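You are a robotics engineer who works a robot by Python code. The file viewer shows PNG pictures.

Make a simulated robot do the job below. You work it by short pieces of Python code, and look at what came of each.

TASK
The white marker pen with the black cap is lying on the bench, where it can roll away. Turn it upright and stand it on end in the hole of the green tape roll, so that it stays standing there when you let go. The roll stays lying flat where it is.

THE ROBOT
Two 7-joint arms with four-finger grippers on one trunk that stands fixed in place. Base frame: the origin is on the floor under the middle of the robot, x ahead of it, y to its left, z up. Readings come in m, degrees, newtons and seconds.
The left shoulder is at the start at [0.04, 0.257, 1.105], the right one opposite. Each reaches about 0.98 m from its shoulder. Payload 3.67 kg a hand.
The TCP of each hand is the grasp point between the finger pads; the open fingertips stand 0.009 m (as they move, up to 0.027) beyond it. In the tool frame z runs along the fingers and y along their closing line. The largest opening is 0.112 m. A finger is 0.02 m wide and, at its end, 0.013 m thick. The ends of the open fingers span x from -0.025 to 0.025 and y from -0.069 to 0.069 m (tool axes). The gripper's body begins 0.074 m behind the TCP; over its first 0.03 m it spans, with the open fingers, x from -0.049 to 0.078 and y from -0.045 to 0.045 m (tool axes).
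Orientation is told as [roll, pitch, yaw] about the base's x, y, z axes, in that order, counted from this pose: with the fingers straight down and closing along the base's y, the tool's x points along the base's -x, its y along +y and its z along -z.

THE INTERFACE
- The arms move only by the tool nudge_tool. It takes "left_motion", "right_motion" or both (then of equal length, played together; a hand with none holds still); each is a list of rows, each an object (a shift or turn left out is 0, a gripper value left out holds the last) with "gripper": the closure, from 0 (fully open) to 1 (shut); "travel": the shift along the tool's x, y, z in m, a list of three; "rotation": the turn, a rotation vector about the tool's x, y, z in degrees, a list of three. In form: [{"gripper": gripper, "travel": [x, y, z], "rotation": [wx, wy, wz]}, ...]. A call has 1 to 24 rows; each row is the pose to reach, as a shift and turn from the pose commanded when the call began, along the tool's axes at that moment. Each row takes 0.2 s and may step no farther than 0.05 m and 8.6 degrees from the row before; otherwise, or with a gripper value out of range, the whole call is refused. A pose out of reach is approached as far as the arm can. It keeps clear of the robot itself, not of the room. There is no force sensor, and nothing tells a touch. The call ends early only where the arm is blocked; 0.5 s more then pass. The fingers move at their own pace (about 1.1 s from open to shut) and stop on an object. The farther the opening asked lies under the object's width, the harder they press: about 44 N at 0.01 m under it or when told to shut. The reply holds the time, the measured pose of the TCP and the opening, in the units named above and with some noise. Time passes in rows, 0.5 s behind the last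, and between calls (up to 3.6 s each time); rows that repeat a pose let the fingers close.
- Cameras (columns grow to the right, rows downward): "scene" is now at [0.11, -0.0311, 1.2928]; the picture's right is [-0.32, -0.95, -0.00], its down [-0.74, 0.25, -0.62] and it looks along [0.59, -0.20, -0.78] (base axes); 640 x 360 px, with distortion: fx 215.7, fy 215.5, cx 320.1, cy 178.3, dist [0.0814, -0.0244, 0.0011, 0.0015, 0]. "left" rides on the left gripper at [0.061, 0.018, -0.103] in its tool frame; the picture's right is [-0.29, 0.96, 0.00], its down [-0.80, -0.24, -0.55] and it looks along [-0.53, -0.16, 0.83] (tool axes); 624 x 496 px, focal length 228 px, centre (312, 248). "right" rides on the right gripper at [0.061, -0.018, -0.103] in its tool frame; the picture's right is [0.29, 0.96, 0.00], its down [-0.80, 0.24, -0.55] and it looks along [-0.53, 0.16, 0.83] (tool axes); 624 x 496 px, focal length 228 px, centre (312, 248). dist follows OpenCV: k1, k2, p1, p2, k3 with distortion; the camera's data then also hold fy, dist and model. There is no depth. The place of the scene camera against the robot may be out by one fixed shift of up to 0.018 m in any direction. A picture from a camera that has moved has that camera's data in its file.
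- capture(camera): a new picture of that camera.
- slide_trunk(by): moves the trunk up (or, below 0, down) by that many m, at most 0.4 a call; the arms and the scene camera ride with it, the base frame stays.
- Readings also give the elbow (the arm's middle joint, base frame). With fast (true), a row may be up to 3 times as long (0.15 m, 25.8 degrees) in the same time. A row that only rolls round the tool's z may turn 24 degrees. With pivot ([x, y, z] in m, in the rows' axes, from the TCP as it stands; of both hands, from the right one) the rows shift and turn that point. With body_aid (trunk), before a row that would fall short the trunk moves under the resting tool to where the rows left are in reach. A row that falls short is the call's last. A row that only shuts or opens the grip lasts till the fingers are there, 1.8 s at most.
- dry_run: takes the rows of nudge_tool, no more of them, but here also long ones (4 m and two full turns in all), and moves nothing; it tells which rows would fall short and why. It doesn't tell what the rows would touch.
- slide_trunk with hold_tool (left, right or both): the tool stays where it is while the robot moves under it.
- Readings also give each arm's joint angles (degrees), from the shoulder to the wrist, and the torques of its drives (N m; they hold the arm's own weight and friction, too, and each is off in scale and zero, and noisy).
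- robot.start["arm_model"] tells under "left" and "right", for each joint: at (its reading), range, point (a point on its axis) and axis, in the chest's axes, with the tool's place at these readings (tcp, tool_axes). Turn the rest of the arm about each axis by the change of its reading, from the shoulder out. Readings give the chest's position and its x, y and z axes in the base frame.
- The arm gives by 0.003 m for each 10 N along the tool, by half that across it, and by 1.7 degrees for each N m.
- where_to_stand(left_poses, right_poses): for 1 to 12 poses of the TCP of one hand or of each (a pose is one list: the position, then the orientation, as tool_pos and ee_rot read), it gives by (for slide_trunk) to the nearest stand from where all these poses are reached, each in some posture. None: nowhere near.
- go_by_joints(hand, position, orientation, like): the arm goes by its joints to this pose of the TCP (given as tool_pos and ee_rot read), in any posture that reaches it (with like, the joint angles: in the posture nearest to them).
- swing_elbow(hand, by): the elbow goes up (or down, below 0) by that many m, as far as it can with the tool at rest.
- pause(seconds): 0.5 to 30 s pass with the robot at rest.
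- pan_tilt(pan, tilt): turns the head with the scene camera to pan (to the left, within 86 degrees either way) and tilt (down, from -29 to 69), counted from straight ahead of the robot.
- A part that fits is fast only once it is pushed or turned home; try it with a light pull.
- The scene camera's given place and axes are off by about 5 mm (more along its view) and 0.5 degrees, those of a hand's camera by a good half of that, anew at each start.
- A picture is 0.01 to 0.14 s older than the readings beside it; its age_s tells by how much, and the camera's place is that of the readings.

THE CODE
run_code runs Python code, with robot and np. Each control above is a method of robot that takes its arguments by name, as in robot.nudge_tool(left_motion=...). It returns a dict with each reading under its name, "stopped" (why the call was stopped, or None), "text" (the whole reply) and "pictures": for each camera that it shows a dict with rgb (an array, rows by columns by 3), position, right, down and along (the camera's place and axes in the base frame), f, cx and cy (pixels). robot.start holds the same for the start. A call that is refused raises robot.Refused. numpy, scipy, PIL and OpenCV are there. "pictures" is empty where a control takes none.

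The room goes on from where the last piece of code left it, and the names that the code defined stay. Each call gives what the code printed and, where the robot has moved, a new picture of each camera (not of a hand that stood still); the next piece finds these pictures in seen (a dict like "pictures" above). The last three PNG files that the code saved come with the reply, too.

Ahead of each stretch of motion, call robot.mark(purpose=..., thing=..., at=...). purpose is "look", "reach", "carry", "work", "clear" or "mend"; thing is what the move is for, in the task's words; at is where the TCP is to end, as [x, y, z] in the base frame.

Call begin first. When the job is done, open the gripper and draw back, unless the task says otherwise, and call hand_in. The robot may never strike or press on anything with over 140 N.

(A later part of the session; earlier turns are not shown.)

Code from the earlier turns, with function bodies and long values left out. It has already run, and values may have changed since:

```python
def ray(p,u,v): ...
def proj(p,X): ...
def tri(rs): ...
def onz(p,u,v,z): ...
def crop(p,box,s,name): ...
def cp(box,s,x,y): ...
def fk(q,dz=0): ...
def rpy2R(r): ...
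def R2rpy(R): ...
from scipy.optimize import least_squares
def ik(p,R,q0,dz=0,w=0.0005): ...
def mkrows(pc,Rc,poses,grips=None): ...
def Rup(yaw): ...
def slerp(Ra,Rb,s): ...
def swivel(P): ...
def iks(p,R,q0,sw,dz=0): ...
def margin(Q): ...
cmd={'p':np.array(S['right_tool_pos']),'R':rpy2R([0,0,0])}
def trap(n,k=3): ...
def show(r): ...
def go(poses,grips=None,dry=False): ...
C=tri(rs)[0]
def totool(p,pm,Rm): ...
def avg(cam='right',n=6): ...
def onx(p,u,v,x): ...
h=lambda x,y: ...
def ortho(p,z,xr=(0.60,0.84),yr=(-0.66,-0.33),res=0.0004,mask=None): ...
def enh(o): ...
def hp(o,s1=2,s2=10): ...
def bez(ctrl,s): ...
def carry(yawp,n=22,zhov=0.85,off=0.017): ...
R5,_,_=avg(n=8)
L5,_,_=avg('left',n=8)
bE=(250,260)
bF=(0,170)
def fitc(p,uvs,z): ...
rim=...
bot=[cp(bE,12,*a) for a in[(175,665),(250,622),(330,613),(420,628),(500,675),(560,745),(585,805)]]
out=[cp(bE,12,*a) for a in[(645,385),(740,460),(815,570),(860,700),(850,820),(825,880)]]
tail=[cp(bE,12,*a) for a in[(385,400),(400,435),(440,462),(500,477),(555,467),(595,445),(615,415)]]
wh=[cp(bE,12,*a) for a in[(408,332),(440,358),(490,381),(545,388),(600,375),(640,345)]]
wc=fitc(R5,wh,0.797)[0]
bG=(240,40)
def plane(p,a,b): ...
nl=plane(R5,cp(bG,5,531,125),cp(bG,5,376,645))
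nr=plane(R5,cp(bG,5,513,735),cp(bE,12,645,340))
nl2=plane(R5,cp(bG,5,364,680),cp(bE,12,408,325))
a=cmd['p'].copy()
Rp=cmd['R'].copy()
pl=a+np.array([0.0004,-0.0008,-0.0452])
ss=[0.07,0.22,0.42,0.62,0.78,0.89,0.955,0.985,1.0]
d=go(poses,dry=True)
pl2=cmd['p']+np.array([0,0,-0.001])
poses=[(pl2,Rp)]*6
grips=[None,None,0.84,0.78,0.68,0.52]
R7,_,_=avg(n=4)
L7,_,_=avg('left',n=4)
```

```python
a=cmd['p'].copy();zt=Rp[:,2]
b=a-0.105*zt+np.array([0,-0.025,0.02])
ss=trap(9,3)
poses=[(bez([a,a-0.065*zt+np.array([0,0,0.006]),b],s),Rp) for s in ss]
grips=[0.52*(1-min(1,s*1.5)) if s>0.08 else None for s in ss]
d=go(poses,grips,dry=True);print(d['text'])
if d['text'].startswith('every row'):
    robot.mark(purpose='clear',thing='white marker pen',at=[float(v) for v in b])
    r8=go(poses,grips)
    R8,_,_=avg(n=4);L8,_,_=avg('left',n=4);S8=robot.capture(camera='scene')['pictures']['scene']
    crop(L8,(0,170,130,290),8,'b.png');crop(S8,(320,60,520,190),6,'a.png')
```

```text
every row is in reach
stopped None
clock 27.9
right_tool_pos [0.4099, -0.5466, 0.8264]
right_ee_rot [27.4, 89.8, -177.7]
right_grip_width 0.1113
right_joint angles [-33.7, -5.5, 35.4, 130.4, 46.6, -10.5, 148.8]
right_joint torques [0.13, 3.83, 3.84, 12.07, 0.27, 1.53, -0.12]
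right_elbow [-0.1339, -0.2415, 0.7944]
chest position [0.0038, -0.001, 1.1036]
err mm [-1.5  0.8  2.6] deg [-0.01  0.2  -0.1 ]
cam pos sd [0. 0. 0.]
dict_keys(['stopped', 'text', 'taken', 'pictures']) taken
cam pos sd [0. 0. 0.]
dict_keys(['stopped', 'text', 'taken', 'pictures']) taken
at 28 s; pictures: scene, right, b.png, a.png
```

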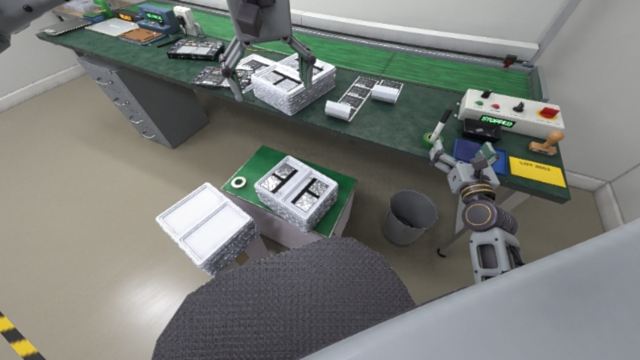

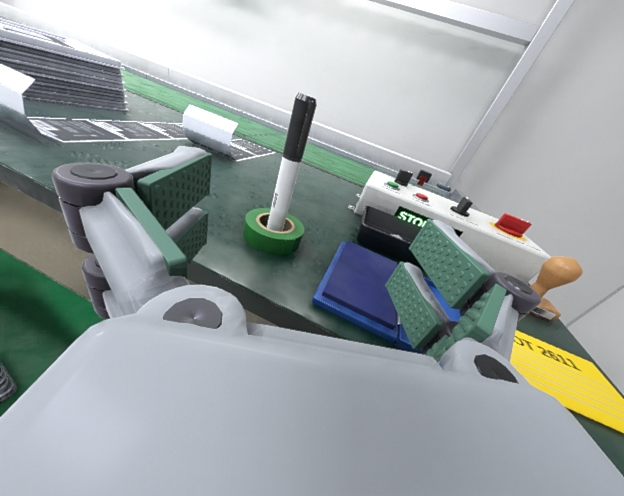

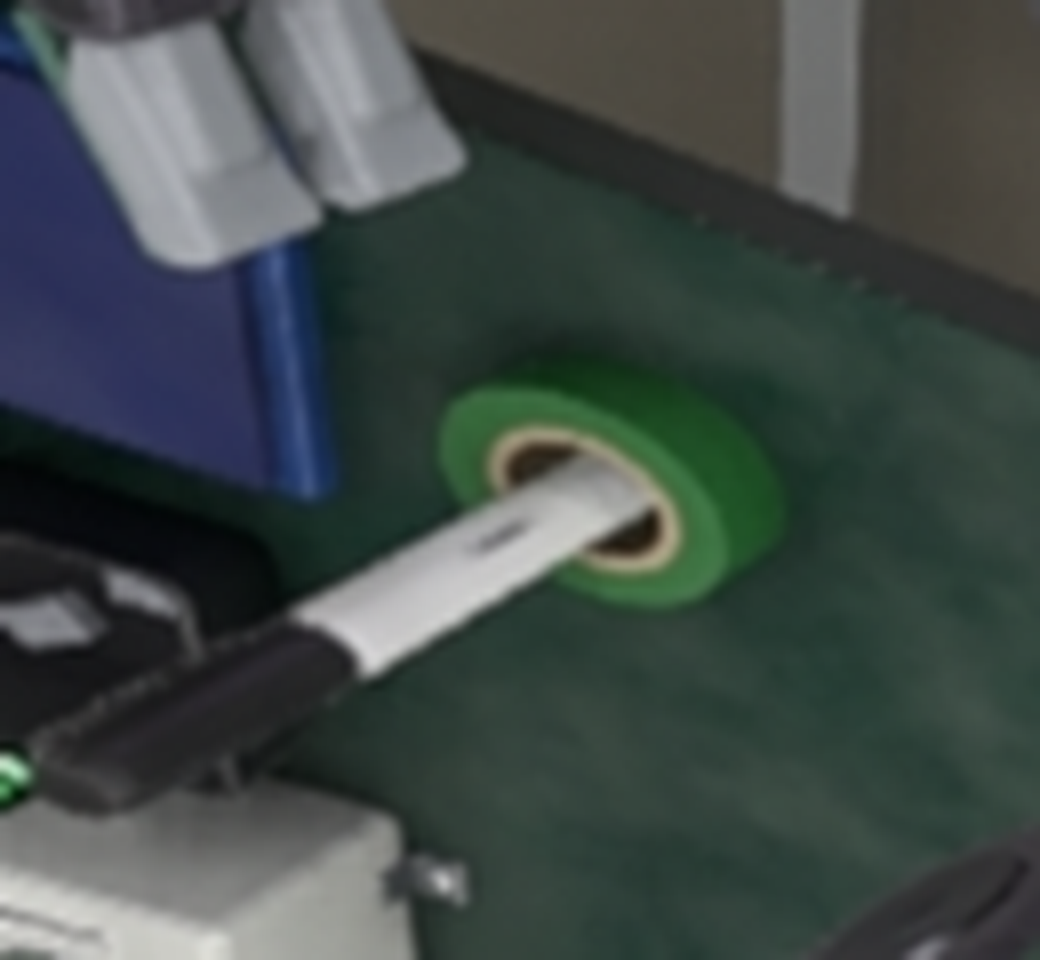

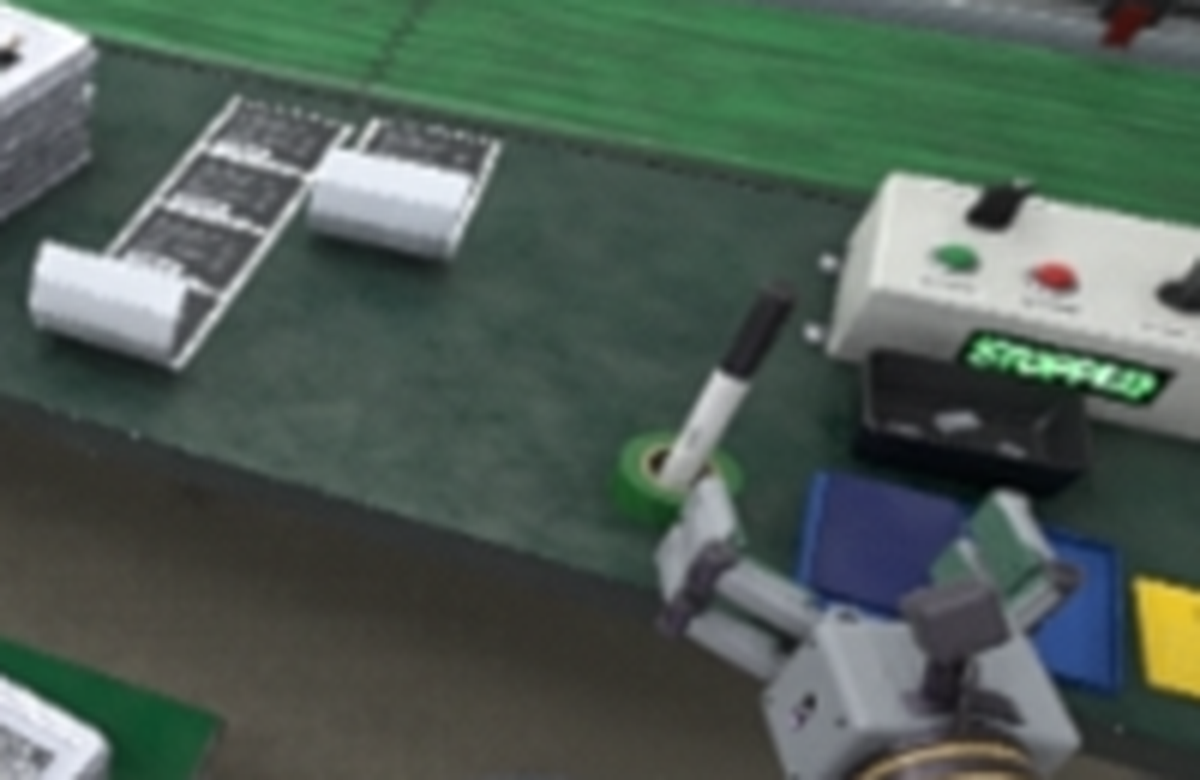

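```python
top,e=tri([ray(R8,306.5,97),ray(L8,*cp(bF,8,68,778))]);hole,e2=tri([ray(R8,274.5,222),ray(L8,*cp(bF,8,585,498))])
print(top.round(4),e,hole.round(4),e2,'lean deg',np.degrees(np.arctan2(np.linalg.norm((top-hole)[:2]),(top-hole)[2])).round(1),'roll moved mm',(np.linalg.norm((hole-C)[:2])*1000).round(1))
```

```text
[ 0.5189 -0.573   0.8844] [0.0007, 0.0007] [ 0.5205 -0.5721  0.7701] [0.0001, 0.0001] lean deg 0.9 roll moved mm 1.6
at 28 s; pictures: none, as the robot has not moved
```

Request:
hand_in()

```text
Handed in.
```

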